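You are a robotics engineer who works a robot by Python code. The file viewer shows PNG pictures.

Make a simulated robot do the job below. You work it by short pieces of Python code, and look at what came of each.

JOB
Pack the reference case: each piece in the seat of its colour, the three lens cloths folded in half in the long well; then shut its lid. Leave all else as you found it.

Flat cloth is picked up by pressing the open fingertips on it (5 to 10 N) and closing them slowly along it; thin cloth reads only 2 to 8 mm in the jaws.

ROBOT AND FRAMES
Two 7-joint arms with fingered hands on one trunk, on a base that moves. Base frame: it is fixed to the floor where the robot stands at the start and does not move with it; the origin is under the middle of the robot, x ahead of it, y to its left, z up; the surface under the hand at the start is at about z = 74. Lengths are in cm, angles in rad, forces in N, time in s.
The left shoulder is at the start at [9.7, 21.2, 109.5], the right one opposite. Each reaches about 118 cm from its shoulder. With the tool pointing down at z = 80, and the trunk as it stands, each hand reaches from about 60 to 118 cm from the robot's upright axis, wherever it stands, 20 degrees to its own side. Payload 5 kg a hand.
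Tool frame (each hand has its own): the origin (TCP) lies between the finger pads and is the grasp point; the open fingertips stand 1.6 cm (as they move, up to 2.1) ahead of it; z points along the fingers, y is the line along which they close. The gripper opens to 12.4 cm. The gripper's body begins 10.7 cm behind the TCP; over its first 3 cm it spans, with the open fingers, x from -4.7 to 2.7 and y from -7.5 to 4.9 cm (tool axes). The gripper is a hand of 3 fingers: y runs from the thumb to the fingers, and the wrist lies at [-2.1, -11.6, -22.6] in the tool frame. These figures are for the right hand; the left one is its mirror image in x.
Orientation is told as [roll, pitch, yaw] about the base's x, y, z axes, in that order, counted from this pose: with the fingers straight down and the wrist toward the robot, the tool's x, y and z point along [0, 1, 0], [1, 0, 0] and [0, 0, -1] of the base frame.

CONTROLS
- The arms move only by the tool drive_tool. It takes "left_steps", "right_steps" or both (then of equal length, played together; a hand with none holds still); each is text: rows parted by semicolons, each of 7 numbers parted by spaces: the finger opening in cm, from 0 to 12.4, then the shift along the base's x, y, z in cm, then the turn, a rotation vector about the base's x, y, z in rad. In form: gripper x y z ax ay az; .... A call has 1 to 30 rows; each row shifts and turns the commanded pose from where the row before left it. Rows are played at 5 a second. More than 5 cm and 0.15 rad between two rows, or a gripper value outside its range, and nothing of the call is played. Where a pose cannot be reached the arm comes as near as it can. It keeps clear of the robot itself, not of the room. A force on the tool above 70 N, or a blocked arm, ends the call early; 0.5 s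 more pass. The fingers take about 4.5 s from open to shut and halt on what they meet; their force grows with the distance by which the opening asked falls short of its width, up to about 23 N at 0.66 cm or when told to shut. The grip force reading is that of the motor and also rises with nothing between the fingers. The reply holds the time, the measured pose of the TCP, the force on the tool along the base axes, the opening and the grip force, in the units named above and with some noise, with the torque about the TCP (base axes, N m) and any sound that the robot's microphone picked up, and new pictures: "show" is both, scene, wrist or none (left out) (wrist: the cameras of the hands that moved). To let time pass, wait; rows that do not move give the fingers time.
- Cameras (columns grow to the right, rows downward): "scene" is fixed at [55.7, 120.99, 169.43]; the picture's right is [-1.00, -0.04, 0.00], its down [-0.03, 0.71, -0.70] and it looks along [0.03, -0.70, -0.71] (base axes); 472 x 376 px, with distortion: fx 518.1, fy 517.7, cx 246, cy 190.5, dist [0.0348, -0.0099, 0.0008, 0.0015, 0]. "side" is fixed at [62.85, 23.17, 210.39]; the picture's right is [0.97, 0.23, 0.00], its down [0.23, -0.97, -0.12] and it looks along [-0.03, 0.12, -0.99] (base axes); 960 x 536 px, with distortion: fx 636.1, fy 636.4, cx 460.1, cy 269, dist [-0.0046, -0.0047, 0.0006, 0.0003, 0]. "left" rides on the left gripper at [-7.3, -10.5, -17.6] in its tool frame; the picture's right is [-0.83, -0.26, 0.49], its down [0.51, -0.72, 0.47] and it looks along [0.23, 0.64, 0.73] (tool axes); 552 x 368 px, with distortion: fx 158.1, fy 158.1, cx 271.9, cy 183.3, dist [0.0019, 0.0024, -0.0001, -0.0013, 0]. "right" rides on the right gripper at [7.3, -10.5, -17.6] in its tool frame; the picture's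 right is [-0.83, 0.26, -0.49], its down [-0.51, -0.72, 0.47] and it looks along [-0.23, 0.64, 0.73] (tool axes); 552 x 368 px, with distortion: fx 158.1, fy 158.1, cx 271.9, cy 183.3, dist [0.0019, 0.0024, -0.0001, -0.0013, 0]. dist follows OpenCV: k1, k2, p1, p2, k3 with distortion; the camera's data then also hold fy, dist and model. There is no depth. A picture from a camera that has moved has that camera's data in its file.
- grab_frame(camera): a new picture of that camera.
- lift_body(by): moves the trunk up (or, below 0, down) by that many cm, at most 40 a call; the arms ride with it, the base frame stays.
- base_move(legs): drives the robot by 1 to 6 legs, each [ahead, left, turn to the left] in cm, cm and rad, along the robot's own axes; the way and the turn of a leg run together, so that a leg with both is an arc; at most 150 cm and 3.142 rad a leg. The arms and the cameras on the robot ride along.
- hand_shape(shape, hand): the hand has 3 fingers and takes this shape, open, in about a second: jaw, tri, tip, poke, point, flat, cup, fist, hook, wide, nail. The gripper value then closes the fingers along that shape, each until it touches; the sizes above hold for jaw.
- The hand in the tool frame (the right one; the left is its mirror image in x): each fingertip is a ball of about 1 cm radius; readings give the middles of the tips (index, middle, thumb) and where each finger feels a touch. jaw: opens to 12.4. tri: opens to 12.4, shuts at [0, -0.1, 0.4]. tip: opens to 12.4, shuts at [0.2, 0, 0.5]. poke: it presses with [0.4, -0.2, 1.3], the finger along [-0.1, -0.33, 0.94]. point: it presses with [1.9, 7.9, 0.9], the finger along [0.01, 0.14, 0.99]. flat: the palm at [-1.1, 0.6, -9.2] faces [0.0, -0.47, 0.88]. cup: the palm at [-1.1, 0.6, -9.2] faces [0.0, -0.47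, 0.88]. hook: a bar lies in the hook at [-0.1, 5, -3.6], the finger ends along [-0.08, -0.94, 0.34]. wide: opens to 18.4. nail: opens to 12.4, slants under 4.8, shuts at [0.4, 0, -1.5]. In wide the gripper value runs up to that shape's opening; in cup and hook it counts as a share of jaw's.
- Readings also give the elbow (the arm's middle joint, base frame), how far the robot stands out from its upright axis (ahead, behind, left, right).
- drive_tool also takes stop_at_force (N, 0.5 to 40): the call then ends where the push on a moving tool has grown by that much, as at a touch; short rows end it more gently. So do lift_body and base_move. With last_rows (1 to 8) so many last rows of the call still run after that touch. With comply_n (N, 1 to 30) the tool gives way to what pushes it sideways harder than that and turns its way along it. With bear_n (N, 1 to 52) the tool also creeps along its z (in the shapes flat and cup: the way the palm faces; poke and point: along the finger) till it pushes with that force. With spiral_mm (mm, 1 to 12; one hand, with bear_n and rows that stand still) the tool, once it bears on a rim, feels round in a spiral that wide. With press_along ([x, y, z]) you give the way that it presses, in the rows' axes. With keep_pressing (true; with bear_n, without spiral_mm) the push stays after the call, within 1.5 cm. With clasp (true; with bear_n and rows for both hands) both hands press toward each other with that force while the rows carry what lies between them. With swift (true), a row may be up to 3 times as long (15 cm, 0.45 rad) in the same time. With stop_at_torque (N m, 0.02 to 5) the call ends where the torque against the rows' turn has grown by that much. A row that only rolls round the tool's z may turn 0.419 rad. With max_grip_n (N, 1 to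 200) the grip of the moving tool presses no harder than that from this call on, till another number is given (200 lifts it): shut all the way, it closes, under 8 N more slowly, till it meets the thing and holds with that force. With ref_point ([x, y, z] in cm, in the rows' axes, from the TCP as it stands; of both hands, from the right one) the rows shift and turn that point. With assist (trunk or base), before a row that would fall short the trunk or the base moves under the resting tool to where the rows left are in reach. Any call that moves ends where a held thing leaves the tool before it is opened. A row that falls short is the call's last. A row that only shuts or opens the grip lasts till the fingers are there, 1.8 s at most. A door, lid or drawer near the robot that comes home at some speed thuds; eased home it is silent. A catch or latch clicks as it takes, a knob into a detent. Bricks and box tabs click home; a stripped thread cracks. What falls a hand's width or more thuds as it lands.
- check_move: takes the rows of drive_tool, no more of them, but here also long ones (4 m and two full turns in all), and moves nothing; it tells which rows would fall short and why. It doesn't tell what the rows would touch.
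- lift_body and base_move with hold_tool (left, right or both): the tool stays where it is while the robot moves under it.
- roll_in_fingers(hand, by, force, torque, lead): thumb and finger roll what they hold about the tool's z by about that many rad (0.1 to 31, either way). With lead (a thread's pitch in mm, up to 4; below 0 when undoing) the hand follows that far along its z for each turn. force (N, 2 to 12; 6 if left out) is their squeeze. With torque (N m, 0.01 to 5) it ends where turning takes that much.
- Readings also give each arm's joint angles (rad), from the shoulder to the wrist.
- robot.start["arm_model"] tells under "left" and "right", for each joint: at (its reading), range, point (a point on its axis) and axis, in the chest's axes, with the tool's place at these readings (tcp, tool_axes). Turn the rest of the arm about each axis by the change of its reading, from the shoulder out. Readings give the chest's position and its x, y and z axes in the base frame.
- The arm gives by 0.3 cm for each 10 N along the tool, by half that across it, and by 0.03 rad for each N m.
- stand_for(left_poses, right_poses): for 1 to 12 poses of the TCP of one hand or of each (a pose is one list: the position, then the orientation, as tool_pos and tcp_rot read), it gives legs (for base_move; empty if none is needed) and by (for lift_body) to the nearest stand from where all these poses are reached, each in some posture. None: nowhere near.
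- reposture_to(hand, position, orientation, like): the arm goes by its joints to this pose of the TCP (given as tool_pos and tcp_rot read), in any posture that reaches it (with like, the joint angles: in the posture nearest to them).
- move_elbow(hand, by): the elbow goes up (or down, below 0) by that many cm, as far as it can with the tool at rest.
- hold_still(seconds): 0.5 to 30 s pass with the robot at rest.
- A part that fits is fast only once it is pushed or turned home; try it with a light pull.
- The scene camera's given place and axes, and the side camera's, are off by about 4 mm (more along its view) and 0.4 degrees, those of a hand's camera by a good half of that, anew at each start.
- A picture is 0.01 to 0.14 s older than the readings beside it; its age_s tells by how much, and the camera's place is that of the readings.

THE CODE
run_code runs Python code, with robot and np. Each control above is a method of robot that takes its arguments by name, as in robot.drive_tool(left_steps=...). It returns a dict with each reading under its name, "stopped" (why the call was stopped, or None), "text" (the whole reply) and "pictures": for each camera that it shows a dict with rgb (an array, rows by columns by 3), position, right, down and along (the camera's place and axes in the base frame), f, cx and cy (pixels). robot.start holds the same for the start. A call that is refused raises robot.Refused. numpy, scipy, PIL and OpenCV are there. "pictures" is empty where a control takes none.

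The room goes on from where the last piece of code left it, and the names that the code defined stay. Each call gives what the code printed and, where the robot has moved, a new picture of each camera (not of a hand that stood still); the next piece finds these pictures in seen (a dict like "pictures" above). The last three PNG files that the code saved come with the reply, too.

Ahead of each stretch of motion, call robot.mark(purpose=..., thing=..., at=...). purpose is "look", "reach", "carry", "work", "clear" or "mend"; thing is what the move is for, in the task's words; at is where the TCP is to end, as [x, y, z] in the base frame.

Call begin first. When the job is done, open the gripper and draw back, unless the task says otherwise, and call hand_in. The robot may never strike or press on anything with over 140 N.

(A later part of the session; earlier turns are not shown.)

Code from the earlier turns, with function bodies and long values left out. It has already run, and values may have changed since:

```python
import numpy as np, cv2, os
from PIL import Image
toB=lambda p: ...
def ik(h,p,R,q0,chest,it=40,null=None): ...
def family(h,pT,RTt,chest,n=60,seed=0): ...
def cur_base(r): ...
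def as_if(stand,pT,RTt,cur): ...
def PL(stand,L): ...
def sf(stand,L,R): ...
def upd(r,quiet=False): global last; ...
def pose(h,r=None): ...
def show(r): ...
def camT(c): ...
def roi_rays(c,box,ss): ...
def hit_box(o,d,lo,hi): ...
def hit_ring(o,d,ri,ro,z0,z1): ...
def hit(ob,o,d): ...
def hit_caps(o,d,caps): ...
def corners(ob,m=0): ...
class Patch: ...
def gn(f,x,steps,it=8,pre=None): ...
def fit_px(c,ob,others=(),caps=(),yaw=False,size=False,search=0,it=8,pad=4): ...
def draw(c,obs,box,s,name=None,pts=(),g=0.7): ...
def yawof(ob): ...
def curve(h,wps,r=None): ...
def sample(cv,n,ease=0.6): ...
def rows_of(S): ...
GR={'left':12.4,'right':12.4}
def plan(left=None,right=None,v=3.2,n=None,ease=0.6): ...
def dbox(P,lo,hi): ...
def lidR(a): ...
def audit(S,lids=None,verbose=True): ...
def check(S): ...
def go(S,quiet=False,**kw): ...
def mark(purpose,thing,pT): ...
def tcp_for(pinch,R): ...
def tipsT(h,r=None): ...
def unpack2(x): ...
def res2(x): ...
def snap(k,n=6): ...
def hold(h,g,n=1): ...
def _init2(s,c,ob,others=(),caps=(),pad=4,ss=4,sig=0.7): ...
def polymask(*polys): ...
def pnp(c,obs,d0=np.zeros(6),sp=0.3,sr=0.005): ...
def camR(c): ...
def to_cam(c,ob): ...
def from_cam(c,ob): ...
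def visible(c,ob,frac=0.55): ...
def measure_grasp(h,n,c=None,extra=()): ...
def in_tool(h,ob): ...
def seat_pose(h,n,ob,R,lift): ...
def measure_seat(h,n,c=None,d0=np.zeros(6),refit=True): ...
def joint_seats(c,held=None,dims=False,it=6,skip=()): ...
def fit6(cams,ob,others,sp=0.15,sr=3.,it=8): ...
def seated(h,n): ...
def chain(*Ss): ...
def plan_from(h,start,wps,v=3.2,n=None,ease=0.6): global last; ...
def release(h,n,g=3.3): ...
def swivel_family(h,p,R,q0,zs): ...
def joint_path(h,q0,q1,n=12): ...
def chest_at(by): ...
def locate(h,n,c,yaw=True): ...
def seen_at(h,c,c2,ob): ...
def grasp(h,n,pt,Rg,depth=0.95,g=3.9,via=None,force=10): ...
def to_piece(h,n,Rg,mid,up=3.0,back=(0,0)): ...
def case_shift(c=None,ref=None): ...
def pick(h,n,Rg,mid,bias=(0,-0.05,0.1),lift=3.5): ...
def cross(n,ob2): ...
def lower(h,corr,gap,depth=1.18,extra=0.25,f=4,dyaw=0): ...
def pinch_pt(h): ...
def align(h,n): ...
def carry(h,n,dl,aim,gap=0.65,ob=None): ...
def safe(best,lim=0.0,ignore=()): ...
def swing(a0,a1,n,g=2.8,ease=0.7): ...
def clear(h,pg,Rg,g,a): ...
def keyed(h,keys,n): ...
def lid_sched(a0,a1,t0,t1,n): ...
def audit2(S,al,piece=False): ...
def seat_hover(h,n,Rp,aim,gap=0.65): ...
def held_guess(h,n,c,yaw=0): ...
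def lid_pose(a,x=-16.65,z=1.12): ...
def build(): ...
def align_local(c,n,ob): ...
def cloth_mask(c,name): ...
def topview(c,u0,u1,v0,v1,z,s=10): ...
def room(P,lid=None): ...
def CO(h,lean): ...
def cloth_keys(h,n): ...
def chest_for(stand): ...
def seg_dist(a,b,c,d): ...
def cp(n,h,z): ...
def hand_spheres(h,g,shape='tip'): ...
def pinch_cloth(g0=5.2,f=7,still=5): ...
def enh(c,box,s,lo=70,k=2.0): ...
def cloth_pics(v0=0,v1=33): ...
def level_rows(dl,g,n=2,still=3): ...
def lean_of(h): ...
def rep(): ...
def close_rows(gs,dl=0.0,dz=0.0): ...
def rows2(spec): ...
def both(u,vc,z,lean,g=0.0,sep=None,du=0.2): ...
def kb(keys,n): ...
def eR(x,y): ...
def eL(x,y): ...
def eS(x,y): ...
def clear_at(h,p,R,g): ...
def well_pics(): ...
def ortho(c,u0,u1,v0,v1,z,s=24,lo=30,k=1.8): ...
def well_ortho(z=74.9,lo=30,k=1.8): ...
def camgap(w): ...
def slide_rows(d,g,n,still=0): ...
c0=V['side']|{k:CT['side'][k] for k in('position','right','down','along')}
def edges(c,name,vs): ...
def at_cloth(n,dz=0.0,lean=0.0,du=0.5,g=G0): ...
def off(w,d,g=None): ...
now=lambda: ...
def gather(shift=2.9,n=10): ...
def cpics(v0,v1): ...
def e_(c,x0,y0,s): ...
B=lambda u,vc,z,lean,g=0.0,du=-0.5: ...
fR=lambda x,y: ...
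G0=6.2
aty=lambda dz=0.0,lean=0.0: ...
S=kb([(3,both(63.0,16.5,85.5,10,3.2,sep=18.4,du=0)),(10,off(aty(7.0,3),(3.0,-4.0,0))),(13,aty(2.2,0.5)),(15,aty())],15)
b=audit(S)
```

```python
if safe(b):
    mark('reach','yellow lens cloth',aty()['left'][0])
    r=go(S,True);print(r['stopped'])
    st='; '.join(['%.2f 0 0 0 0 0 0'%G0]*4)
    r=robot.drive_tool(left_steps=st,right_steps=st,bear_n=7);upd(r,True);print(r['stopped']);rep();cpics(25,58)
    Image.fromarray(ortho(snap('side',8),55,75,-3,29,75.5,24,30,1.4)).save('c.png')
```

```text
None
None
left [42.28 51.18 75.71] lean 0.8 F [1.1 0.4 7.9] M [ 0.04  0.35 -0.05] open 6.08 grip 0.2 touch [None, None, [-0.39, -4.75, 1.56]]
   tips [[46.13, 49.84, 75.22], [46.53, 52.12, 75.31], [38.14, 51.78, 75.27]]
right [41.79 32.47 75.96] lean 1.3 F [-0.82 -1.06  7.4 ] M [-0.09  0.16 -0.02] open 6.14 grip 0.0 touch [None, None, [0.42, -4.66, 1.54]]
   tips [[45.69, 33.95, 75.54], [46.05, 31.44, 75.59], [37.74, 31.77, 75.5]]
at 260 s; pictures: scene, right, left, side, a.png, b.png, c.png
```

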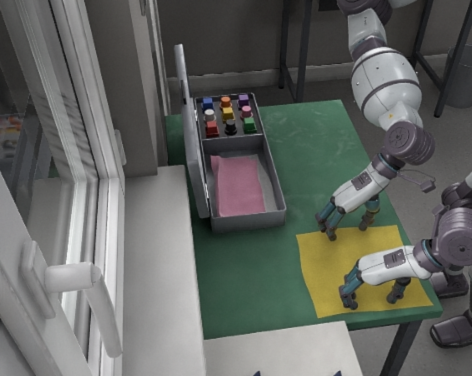

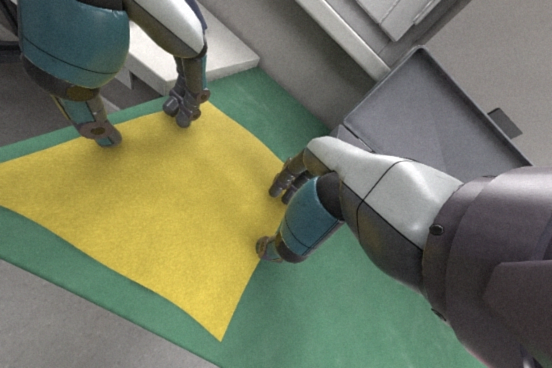

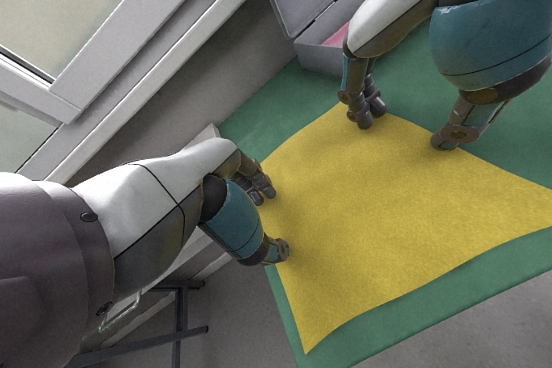

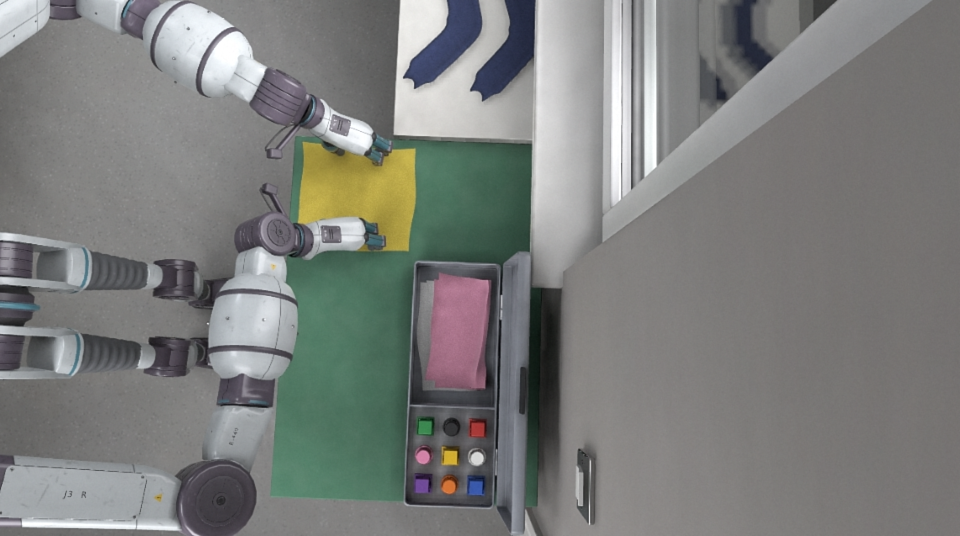

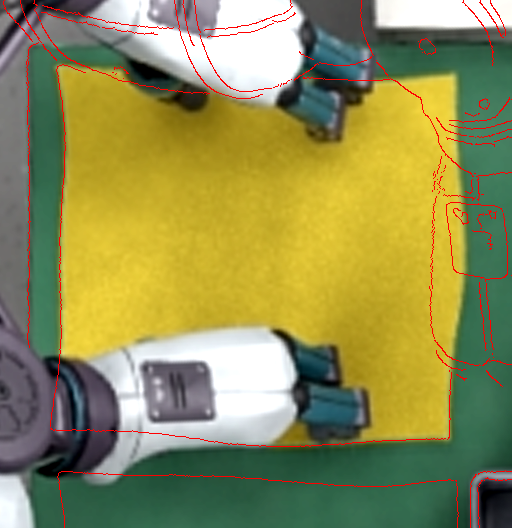

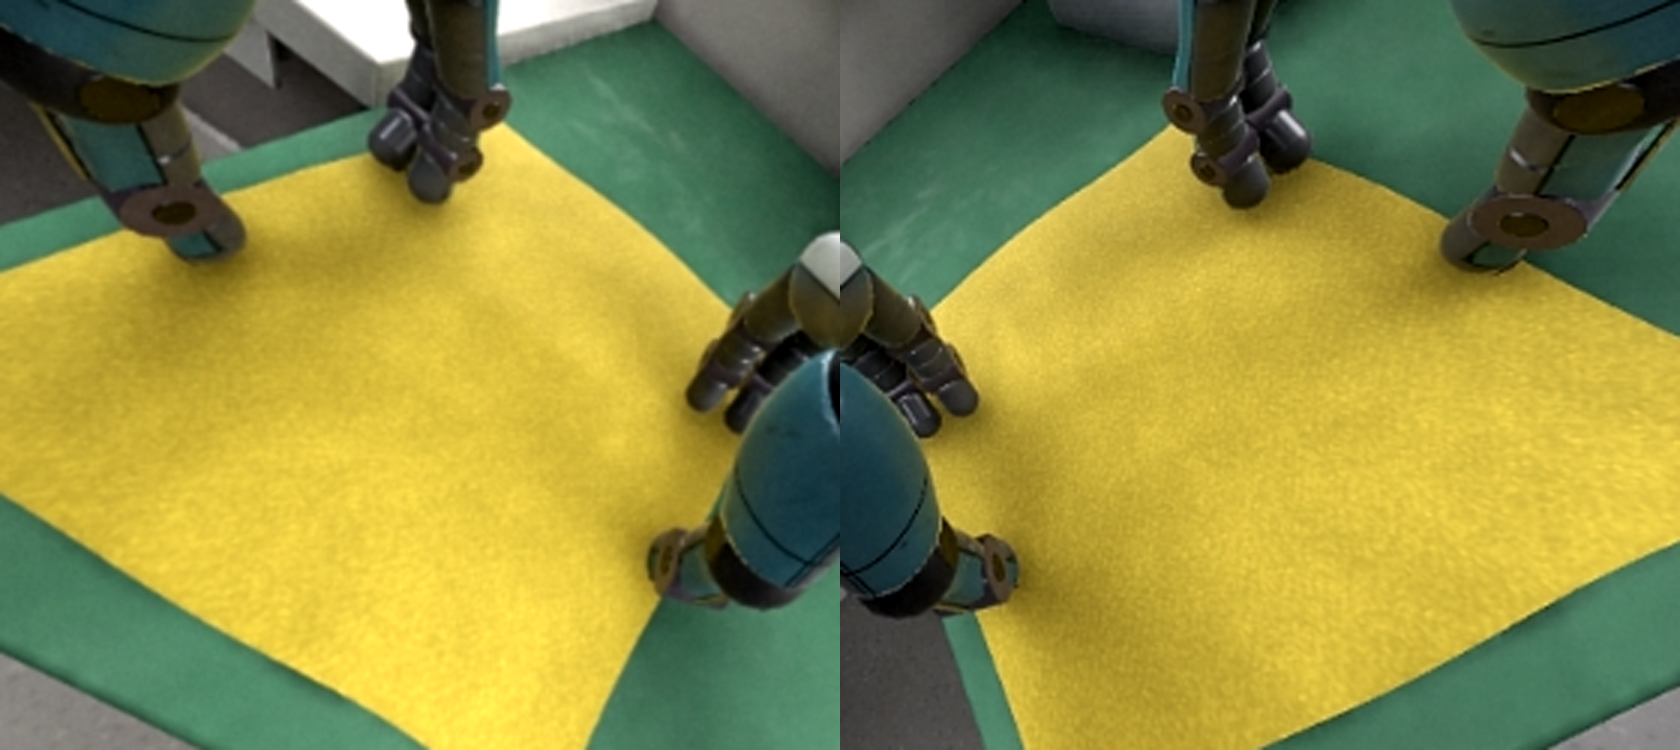

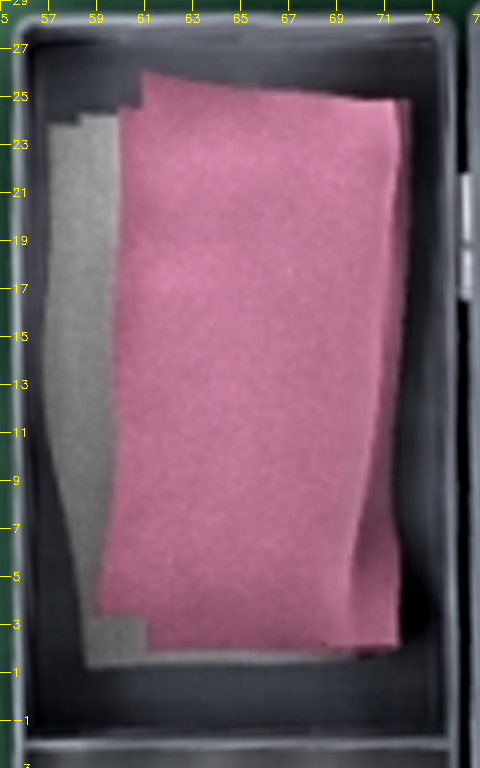

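```python
def gather2(shift,n,dl):
    dp=toB(np.array([shift/n,0,0.0]));R_={}
    for h in dl:
        rv=toB(np.array([0,-np.radians(dl[h]),0]))
        R_[h+'_steps']='; '.join(['0 %.3f %.3f -0.03 %.4f %.4f 0'%(dp[0],dp[1],rv[0]*(i==0),rv[1]*(i==0)) for i in range(n)]+['0 0 0 -0.02 0 0 0']*3)
    r=robot.drive_tool(**R_,bear_n=6,max_grip_n=7);GR.update(left=0.0,right=0.0);upd(r,True);print(r['stopped']);rep();return r
mark('work','yellow lens cloth',pose('left')[0]+[3.3,0,0])
gather2(3.3,13,{'left':-0.6,'right':-0.3});cpics(25,58)
Image.fromarray(enh(snap('scene',8),(290,190,440,325),6,15,1.3)).save('c.png')
```

```text
None
left [45.68 51.19 75.7 ] lean 0.6 F [ 2.03 -2.13  6.9 ] M [ 0.11  0.04 -0.01] open 0.69 grip 6.9 touch [None, None, [-0.39, -4.75, 1.56]]
   tips [[46.43, 50.2, 75.37], [46.07, 52.66, 75.34], [44.18, 51.3, 75.46]]
right [44.96 32.56 76.13] lean 0.9 F [-2.06  0.91  5.9 ] M [-0.11  0.13 -0.05] open 0.0 grip 7.4 touch [None, None, [0.31, -1.64, 1.78]]
   tips [[45.15, 33.5, 75.64], [45.38, 31.02, 75.66], [43.94, 32.3, 75.66]]
at 264 s; pictures: scene, right, left, side, a.png, b.png, c.png
```

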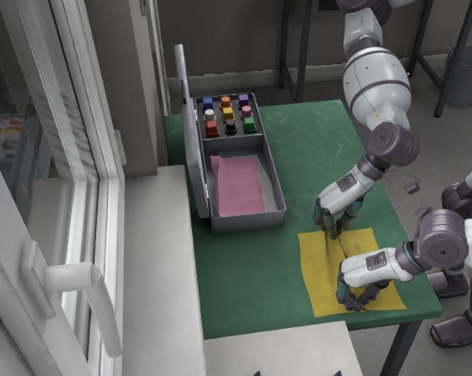

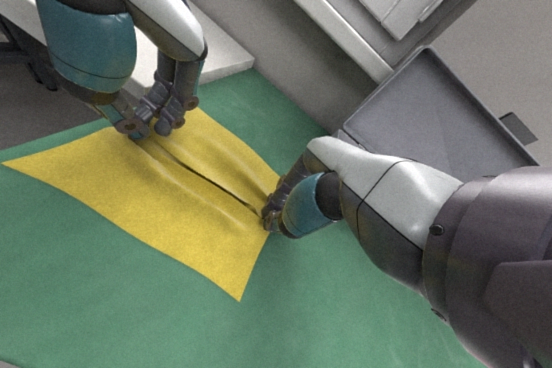

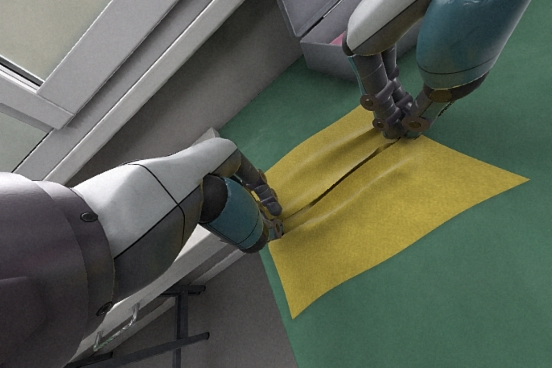

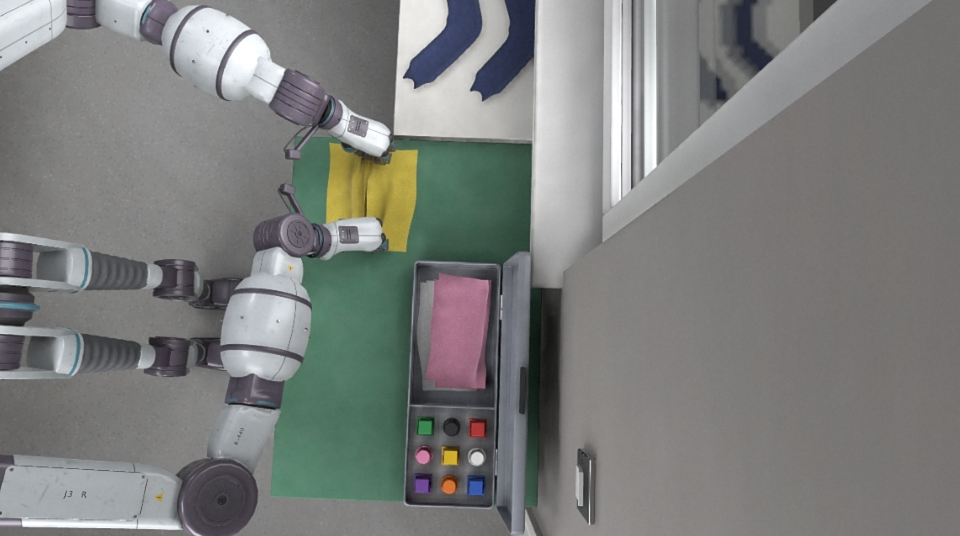

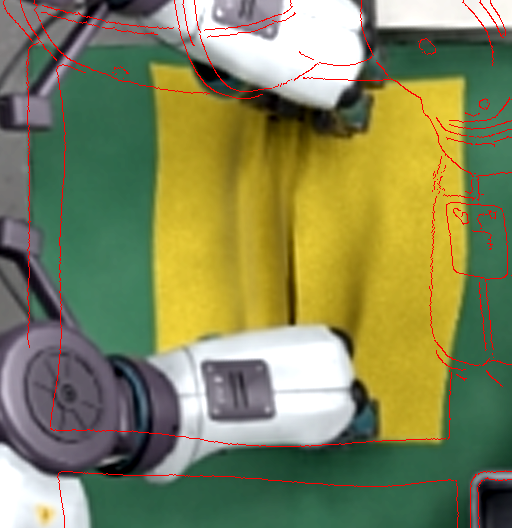

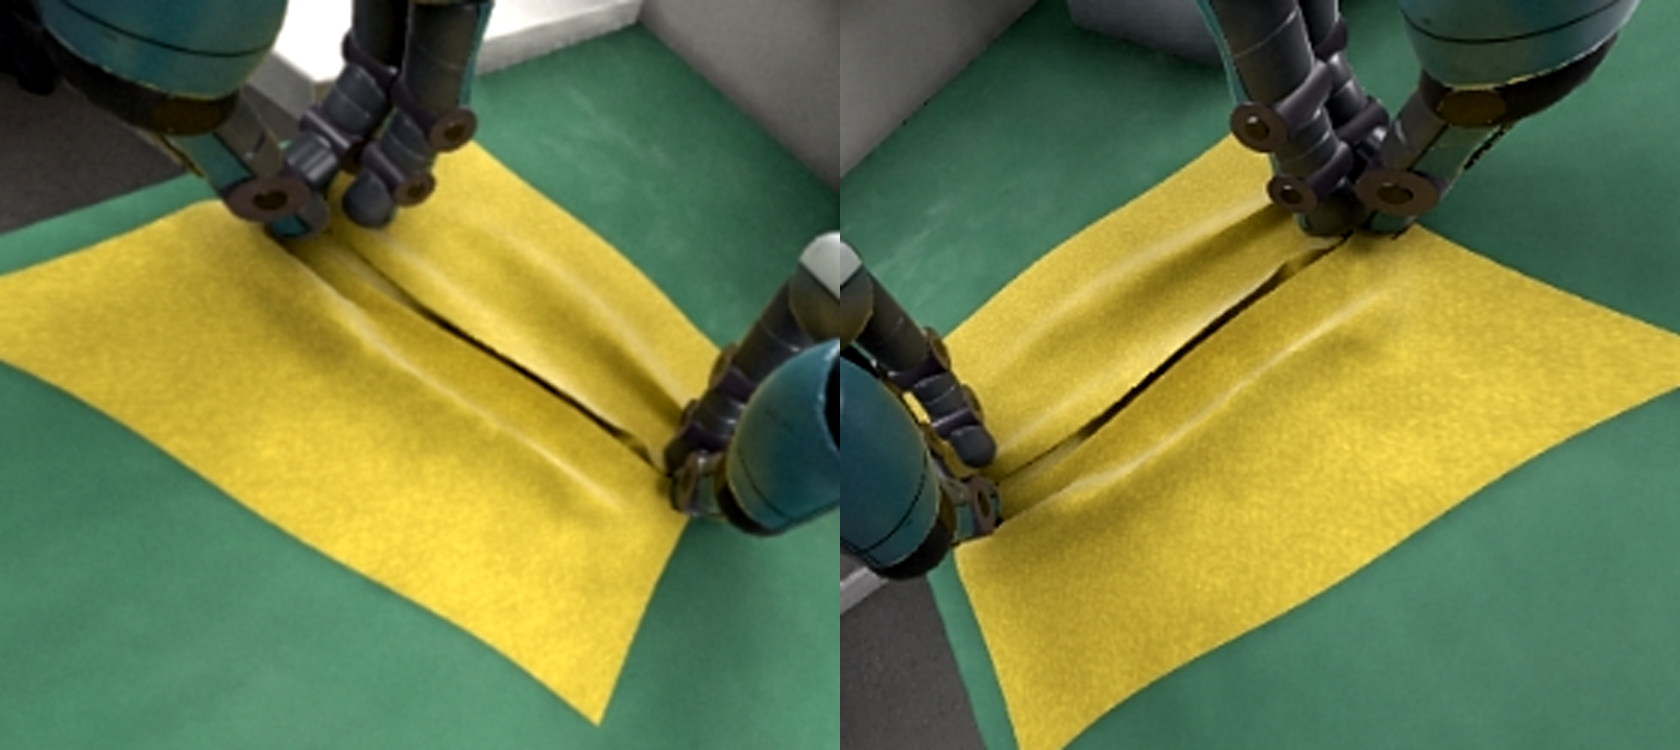

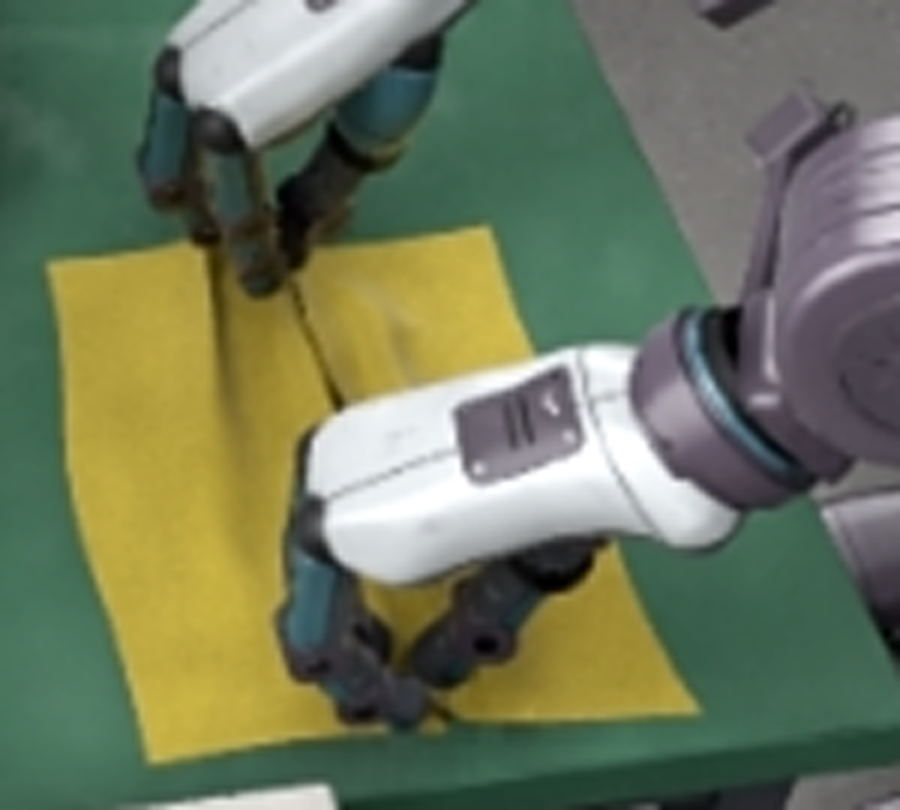

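```python
cL,cR,cS,cD=snap('left',8),snap('right',8),snap('scene',12),snap('side',6)
Image.fromarray(np.hstack([enh(cR,(100,90,200,180),8,20,1.3),enh(cL,(350,95,450,185),8,10,1.5)])).save('a.png')
Image.fromarray(np.hstack([enh(cL,(235,180,335,270),8,10,1.5),enh(cR,(210,170,310,260),8,20,1.3)])).save('b.png')
Image.fromarray(np.hstack([enh(cS,(325,275,390,325),12,10,1.4),enh(cS,(305,205,370,255),12,10,1.4)])).save('c.png')
```

```text
at 264 s; pictures: a.png, b.png, c.png
```

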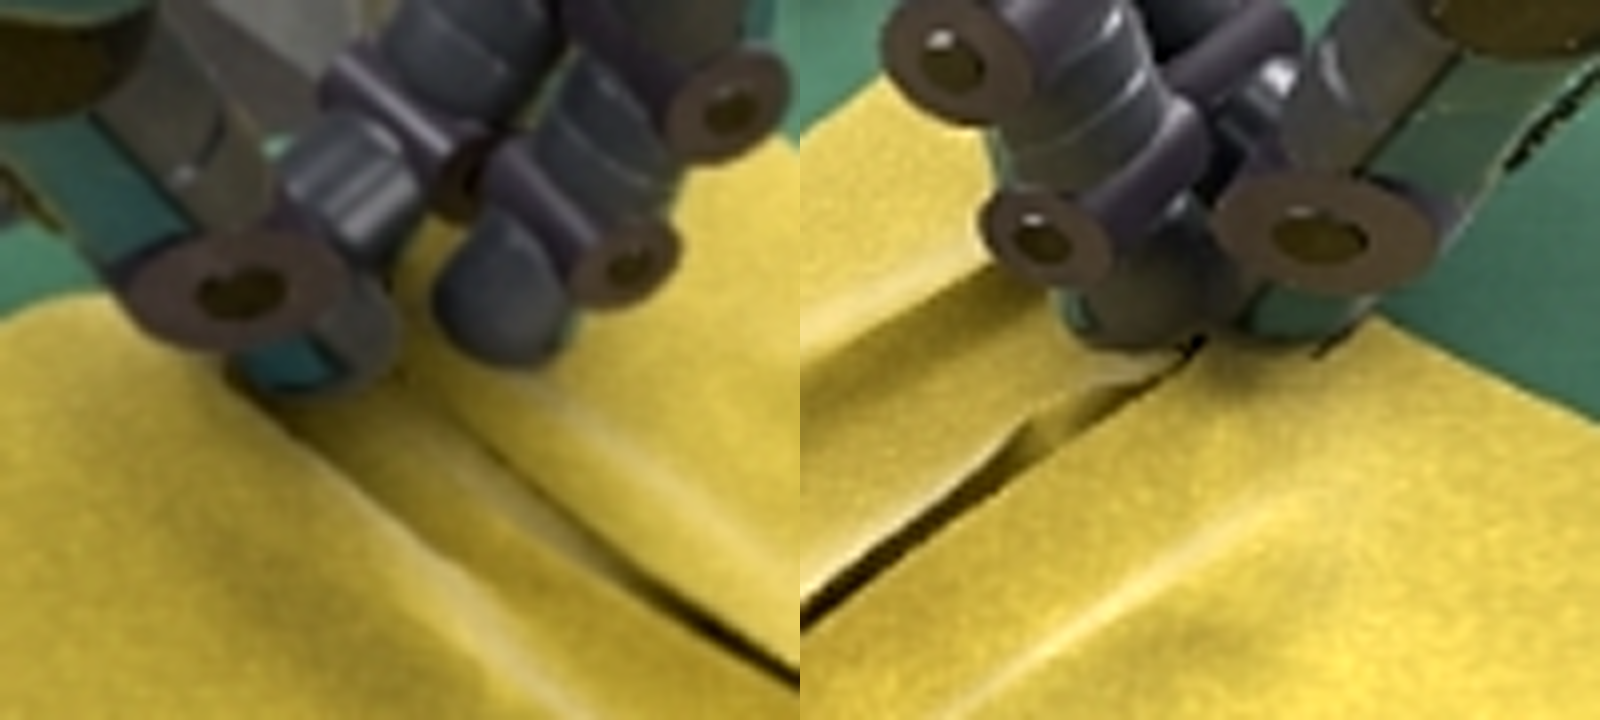

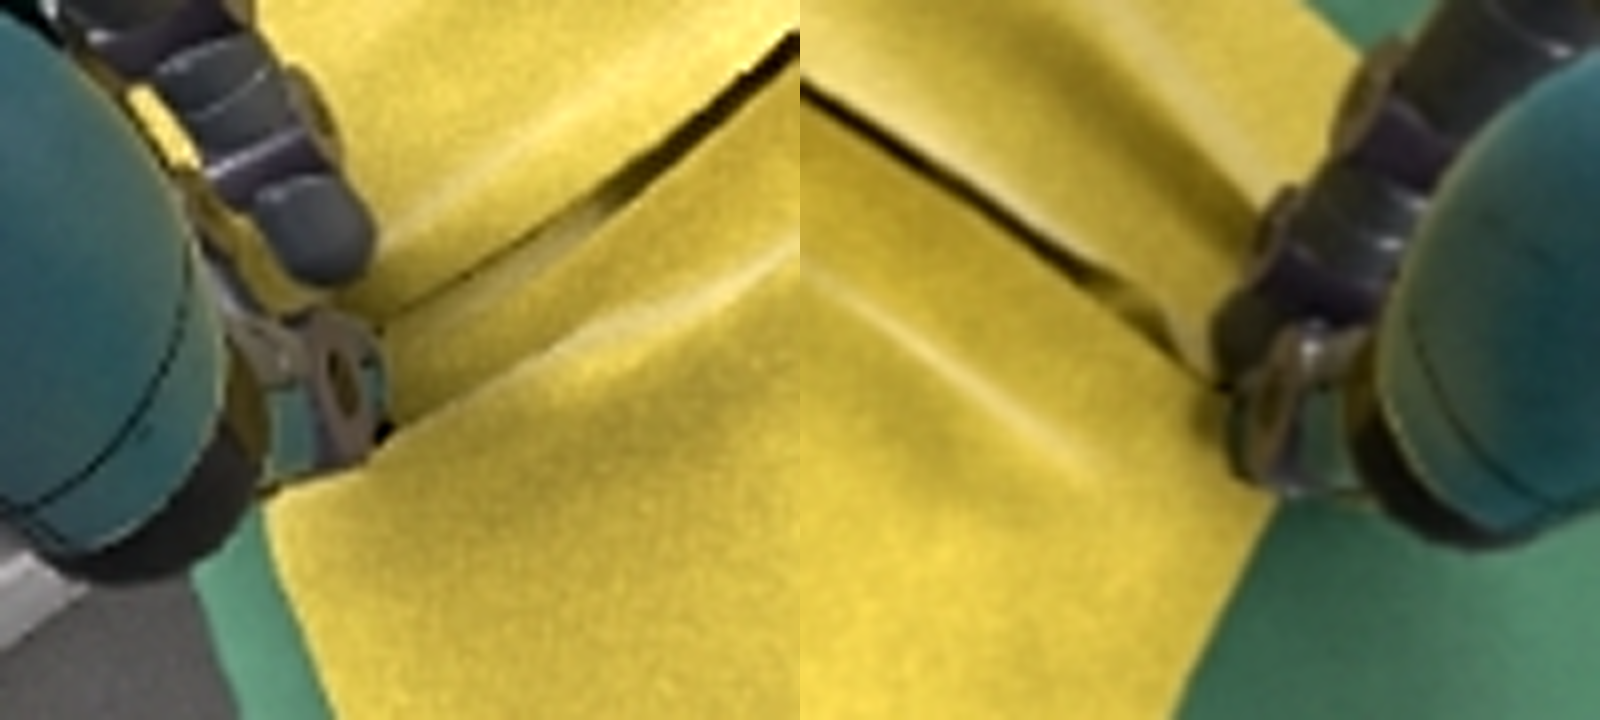

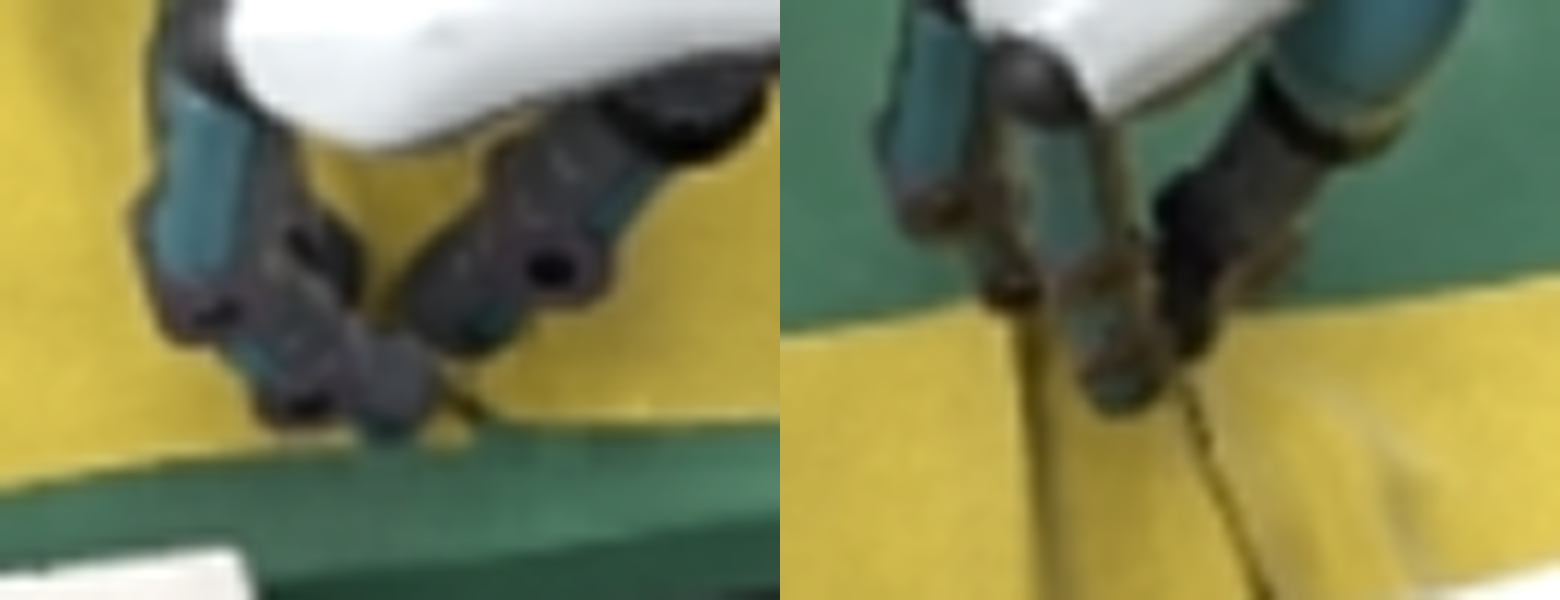

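```python
w=now();SEP=w['left'][0][1]-w['right'][0][1];print(SEP)
S=kb([(2,off(w,(0,0,0.4))),(4,off(w,(0,0,1.4))),(6,off(w,(0,0,3.3)))],6)
mark('carry','yellow lens cloth',[68.8,22.4,79.8])
r=go(S,True);print(r['stopped']);rep();cpics(25,58)
Image.fromarray(enh(snap('scene',8),(290,190,440,325),6,15,1.3)).save('c.png')
```

```text
18.6366698792295
stopped in row 6 (left hand): the held thing left the tool; the commanded pose is now the measured one
left [45.63 51.22 78.05] lean 0.3 F [ 0.12 -0.43 -0.4 ] M [0.05 0.01 0.04] open 0.09 grip 0.1 touch [None, None, [-0.39, -4.75, 1.56]]
   tips [[46.58, 50.15, 77.56], [45.98, 52.69, 77.54], [44.13, 51.45, 77.72]]
right [45.17 32.44 78.48] lean 1.3 F [-0.18  0.14 -0.2 ] M [-0.01 -0.04 -0.02] open 0.0 grip 6.9 touch [None, None, [0.31, -1.64, 1.78]]
   tips [[45.52, 33.39, 77.95], [45.45, 30.81, 78.01], [44.44, 32.18, 78.13]]
at 267 s; pictures: scene, right, left, side, a.png, b.png, c.png
```

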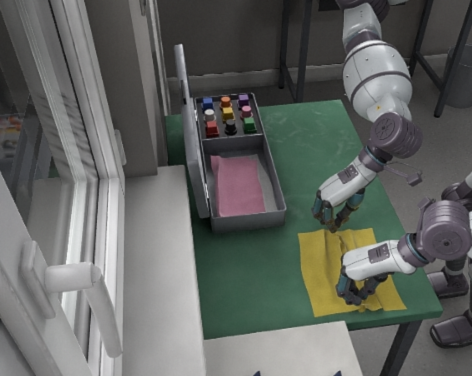

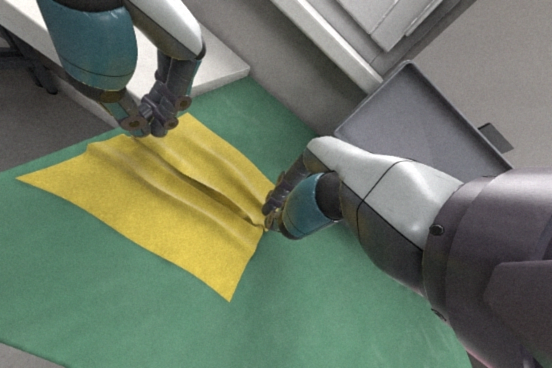

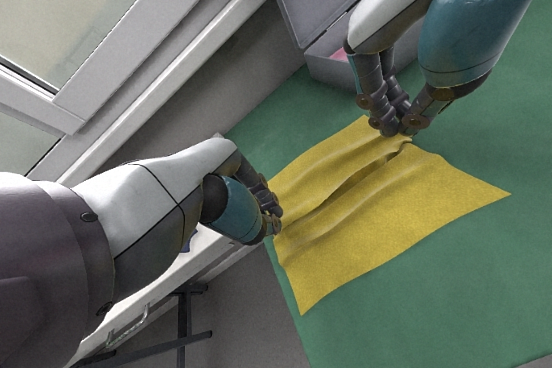

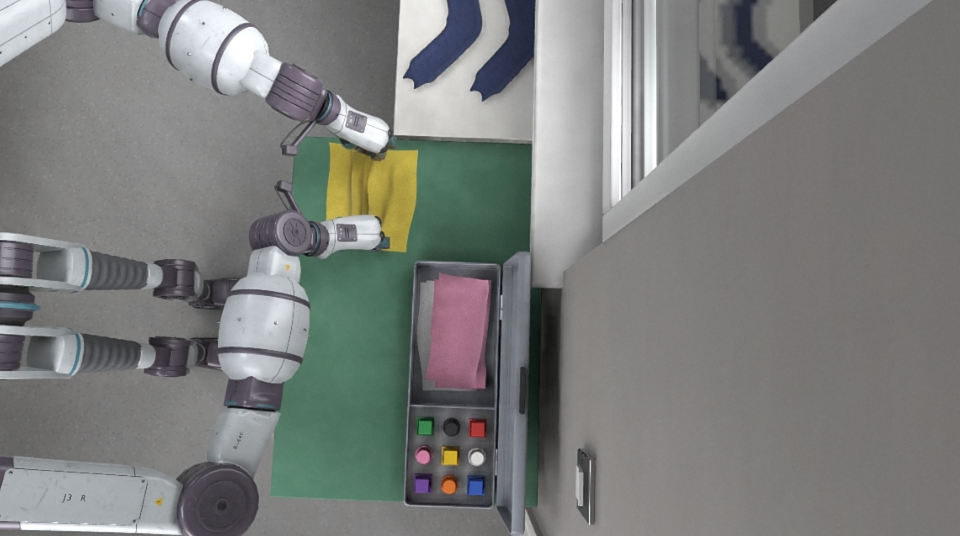

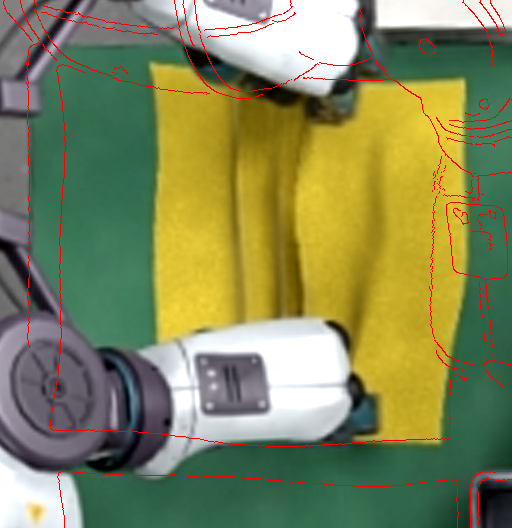

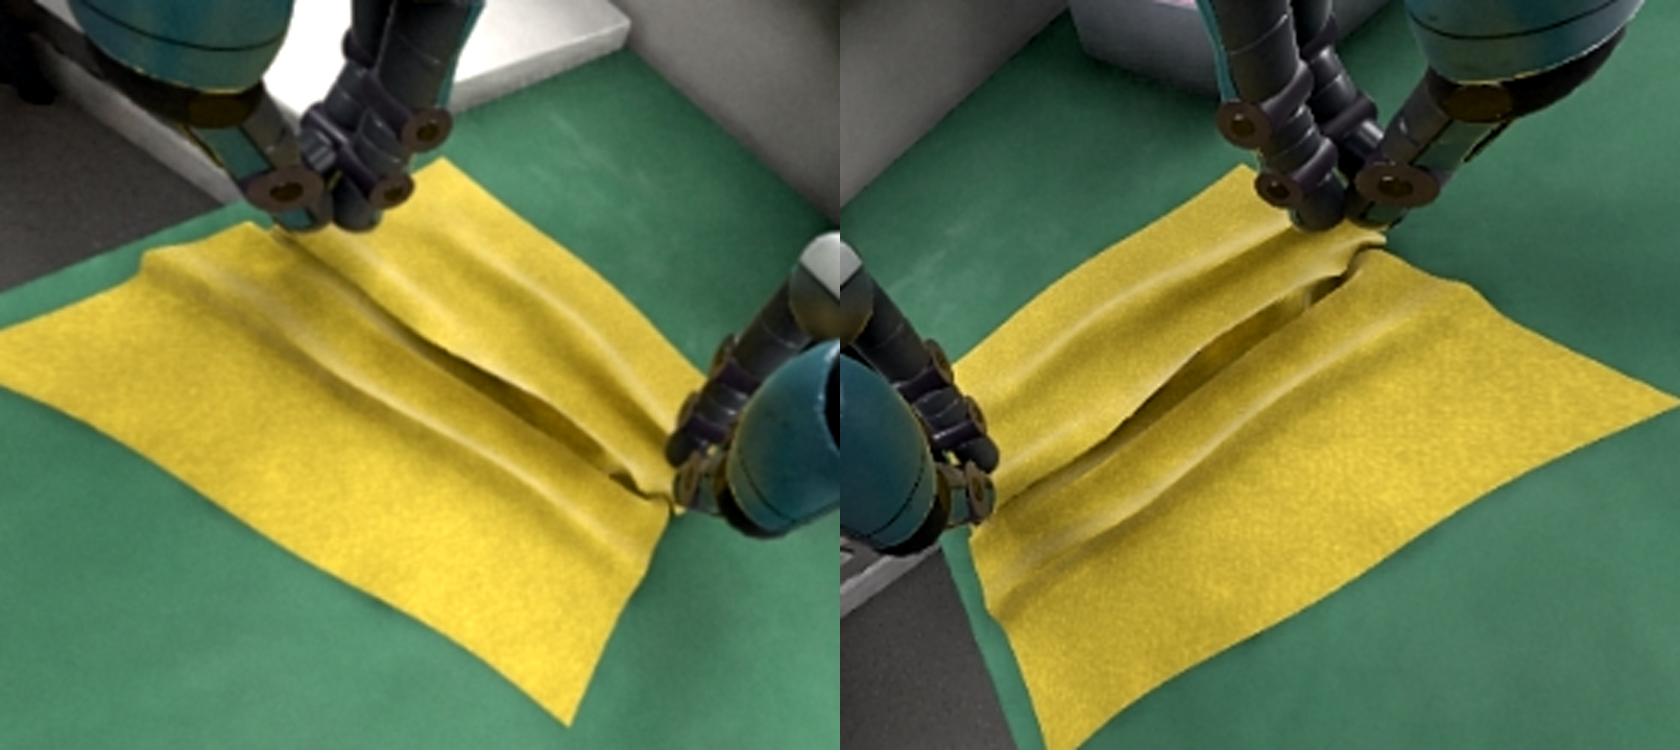

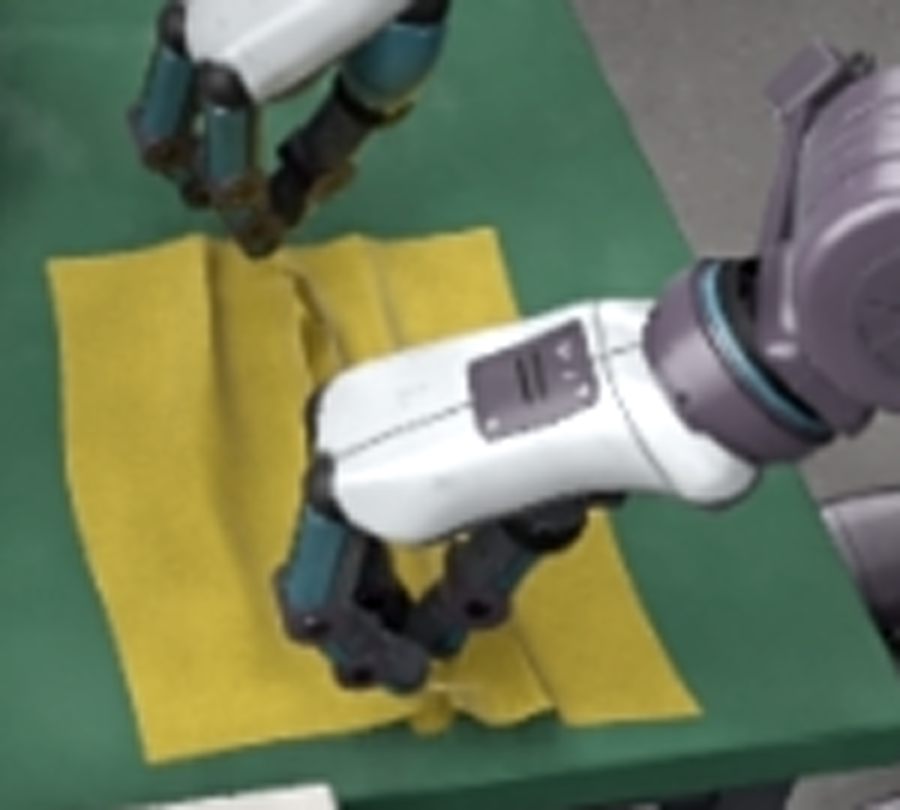

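```python
cL,cR,cS,cD=snap('left',8),snap('right',8),snap('scene',12),snap('side',8)
Image.fromarray(np.hstack([ortho(c,33,57,28,56,74.4,22,40,1.3) for c in (cL,cR,cD)])).save('a.png')
Image.fromarray(enh(cS,(295,215,410,325),9,40,1.5)).save('b.png')
Image.fromarray(np.hstack([enh(cR,(70,100,180,190),7,40,1.4),enh(cL,(340,105,450,195),7,30,1.6)])).save('c.png')
```

```text
at 267 s; pictures: a.png, b.png, c.png
```

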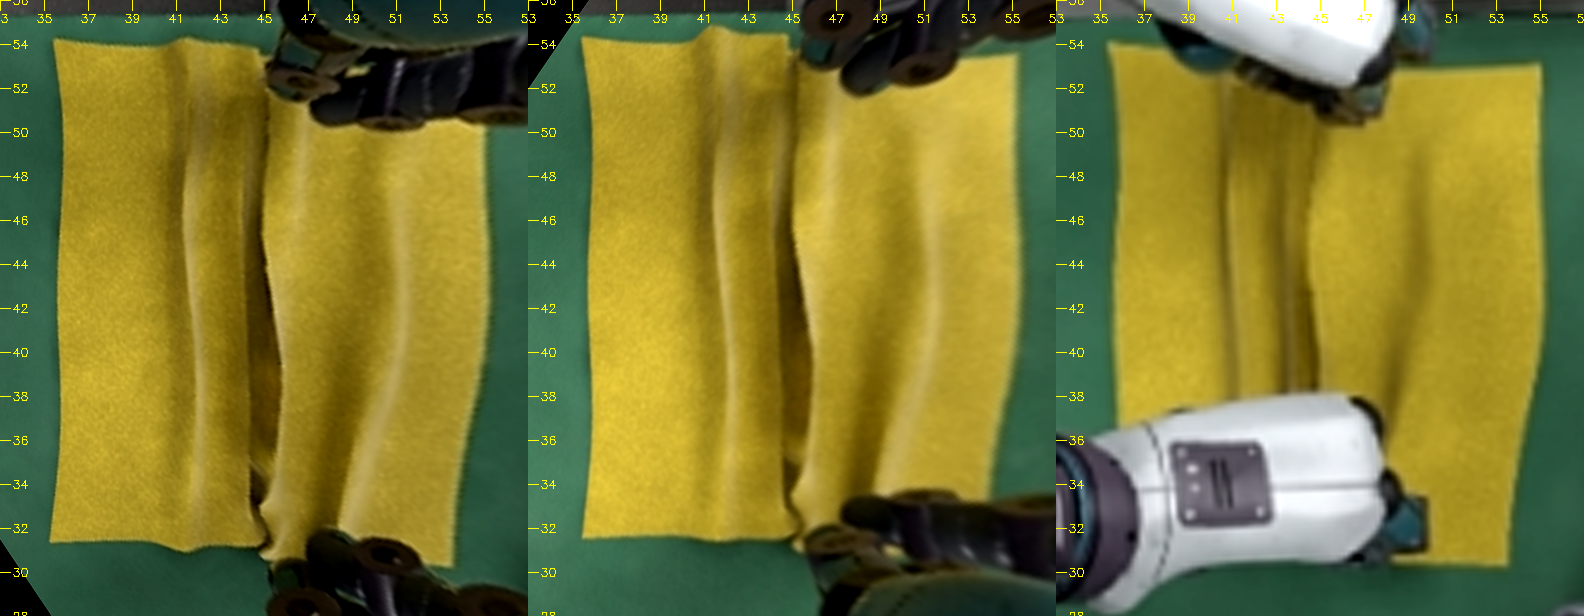

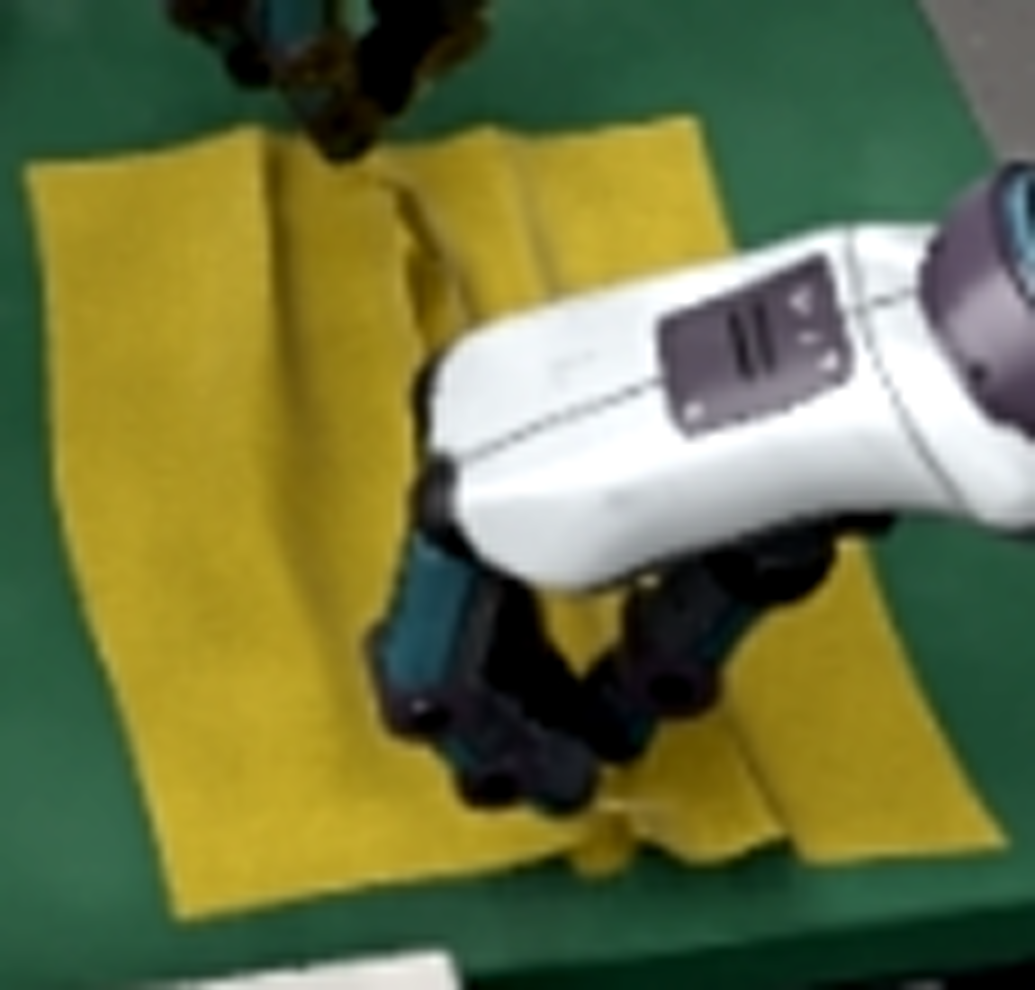

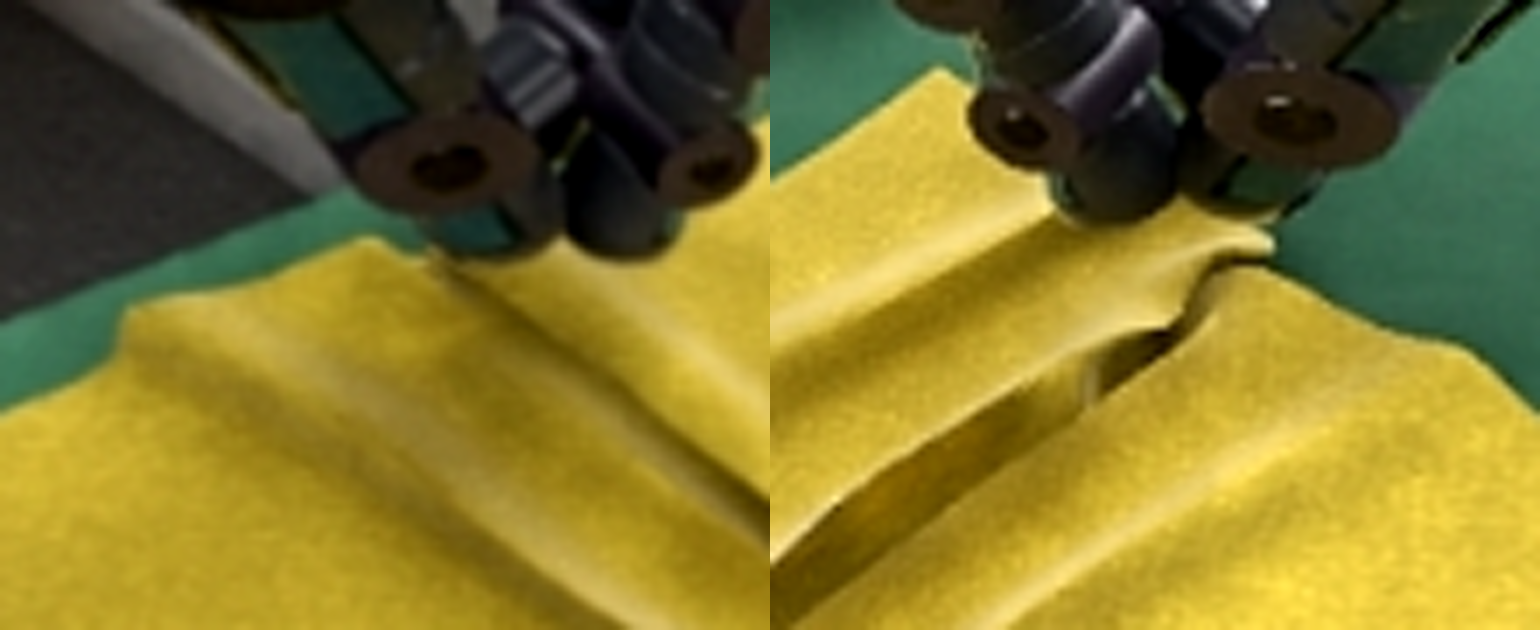

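```python
wy={'left':(np.array([46.3,51.2,76.3]),CO('left',0.5),5.6),'right':(np.array([45.85,32.9,76.5]),CO('right',1.3),4.7)}
S=kb([(5,off(wy,(0,0,1.7))|{h:(wy[h][0]+[0,0,1.9],wy[h][1],wy[h][2]*0.55) for h in wy}),(9,off(wy,(0,0,1.2))),(11,wy)],11)
b=audit(S)
if safe(b):
    mark('mend','yellow lens cloth',wy['left'][0])
    r=go(S,True);print(r['stopped'])
    r=robot.drive_tool(left_steps='; '.join(['5.6 0 0 0 0 0 0']*4),right_steps='; '.join(['4.7 0 0 0 0 0 0']*4),bear_n=9);upd(r,True);print(r['stopped']);rep();cpics(25,58)
```

```text
left 11 rows; ik err 0.00 end q [ 0.31  0.87 -0.41  1.83  0.58 -0.9   0.41] end elbow [ -5.69  71.87 103.83] min elbow z 104 {'table': (0.7, 11, 17), 'nb': (2.7, 11, 17)}
right 11 rows; ik err 0.00 end q [ 1.23  0.23 -1.7   1.64  0.3  -1.3   1.53] end elbow [ 28.65 -13.55 109.14] min elbow z 109 {'table': (0.9, 11, 10), 'case': (4.9, 11, 19)}
None
None
left [46.36 51.2  75.71] lean 0.5 F [ 0.82  1.06 11.5 ] M [ 0.04  0.47 -0.03] open 5.53 grip 0.1 touch [[-1.34, 4.01, 1.6], None, [-0.39, -4.27, 1.54]]
   tips [[50.04, 49.83, 75.25], [50.35, 52.24, 75.31], [42.53, 51.87, 75.34]]
right [45.79 32.93 75.98] lean 0.8 F [-1.   -0.42 11.4 ] M [-0.05  0.28 -0.02] open 4.75 grip 0.0 touch [None, None, [0.48, -3.76, 1.56]]
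   tips [[48.9, 34.29, 75.52], [49.25, 31.77, 75.48], [42.42, 32.45, 75.71]]
at 272 s; pictures: scene, right, left, side, a.png, b.png, c.png
```

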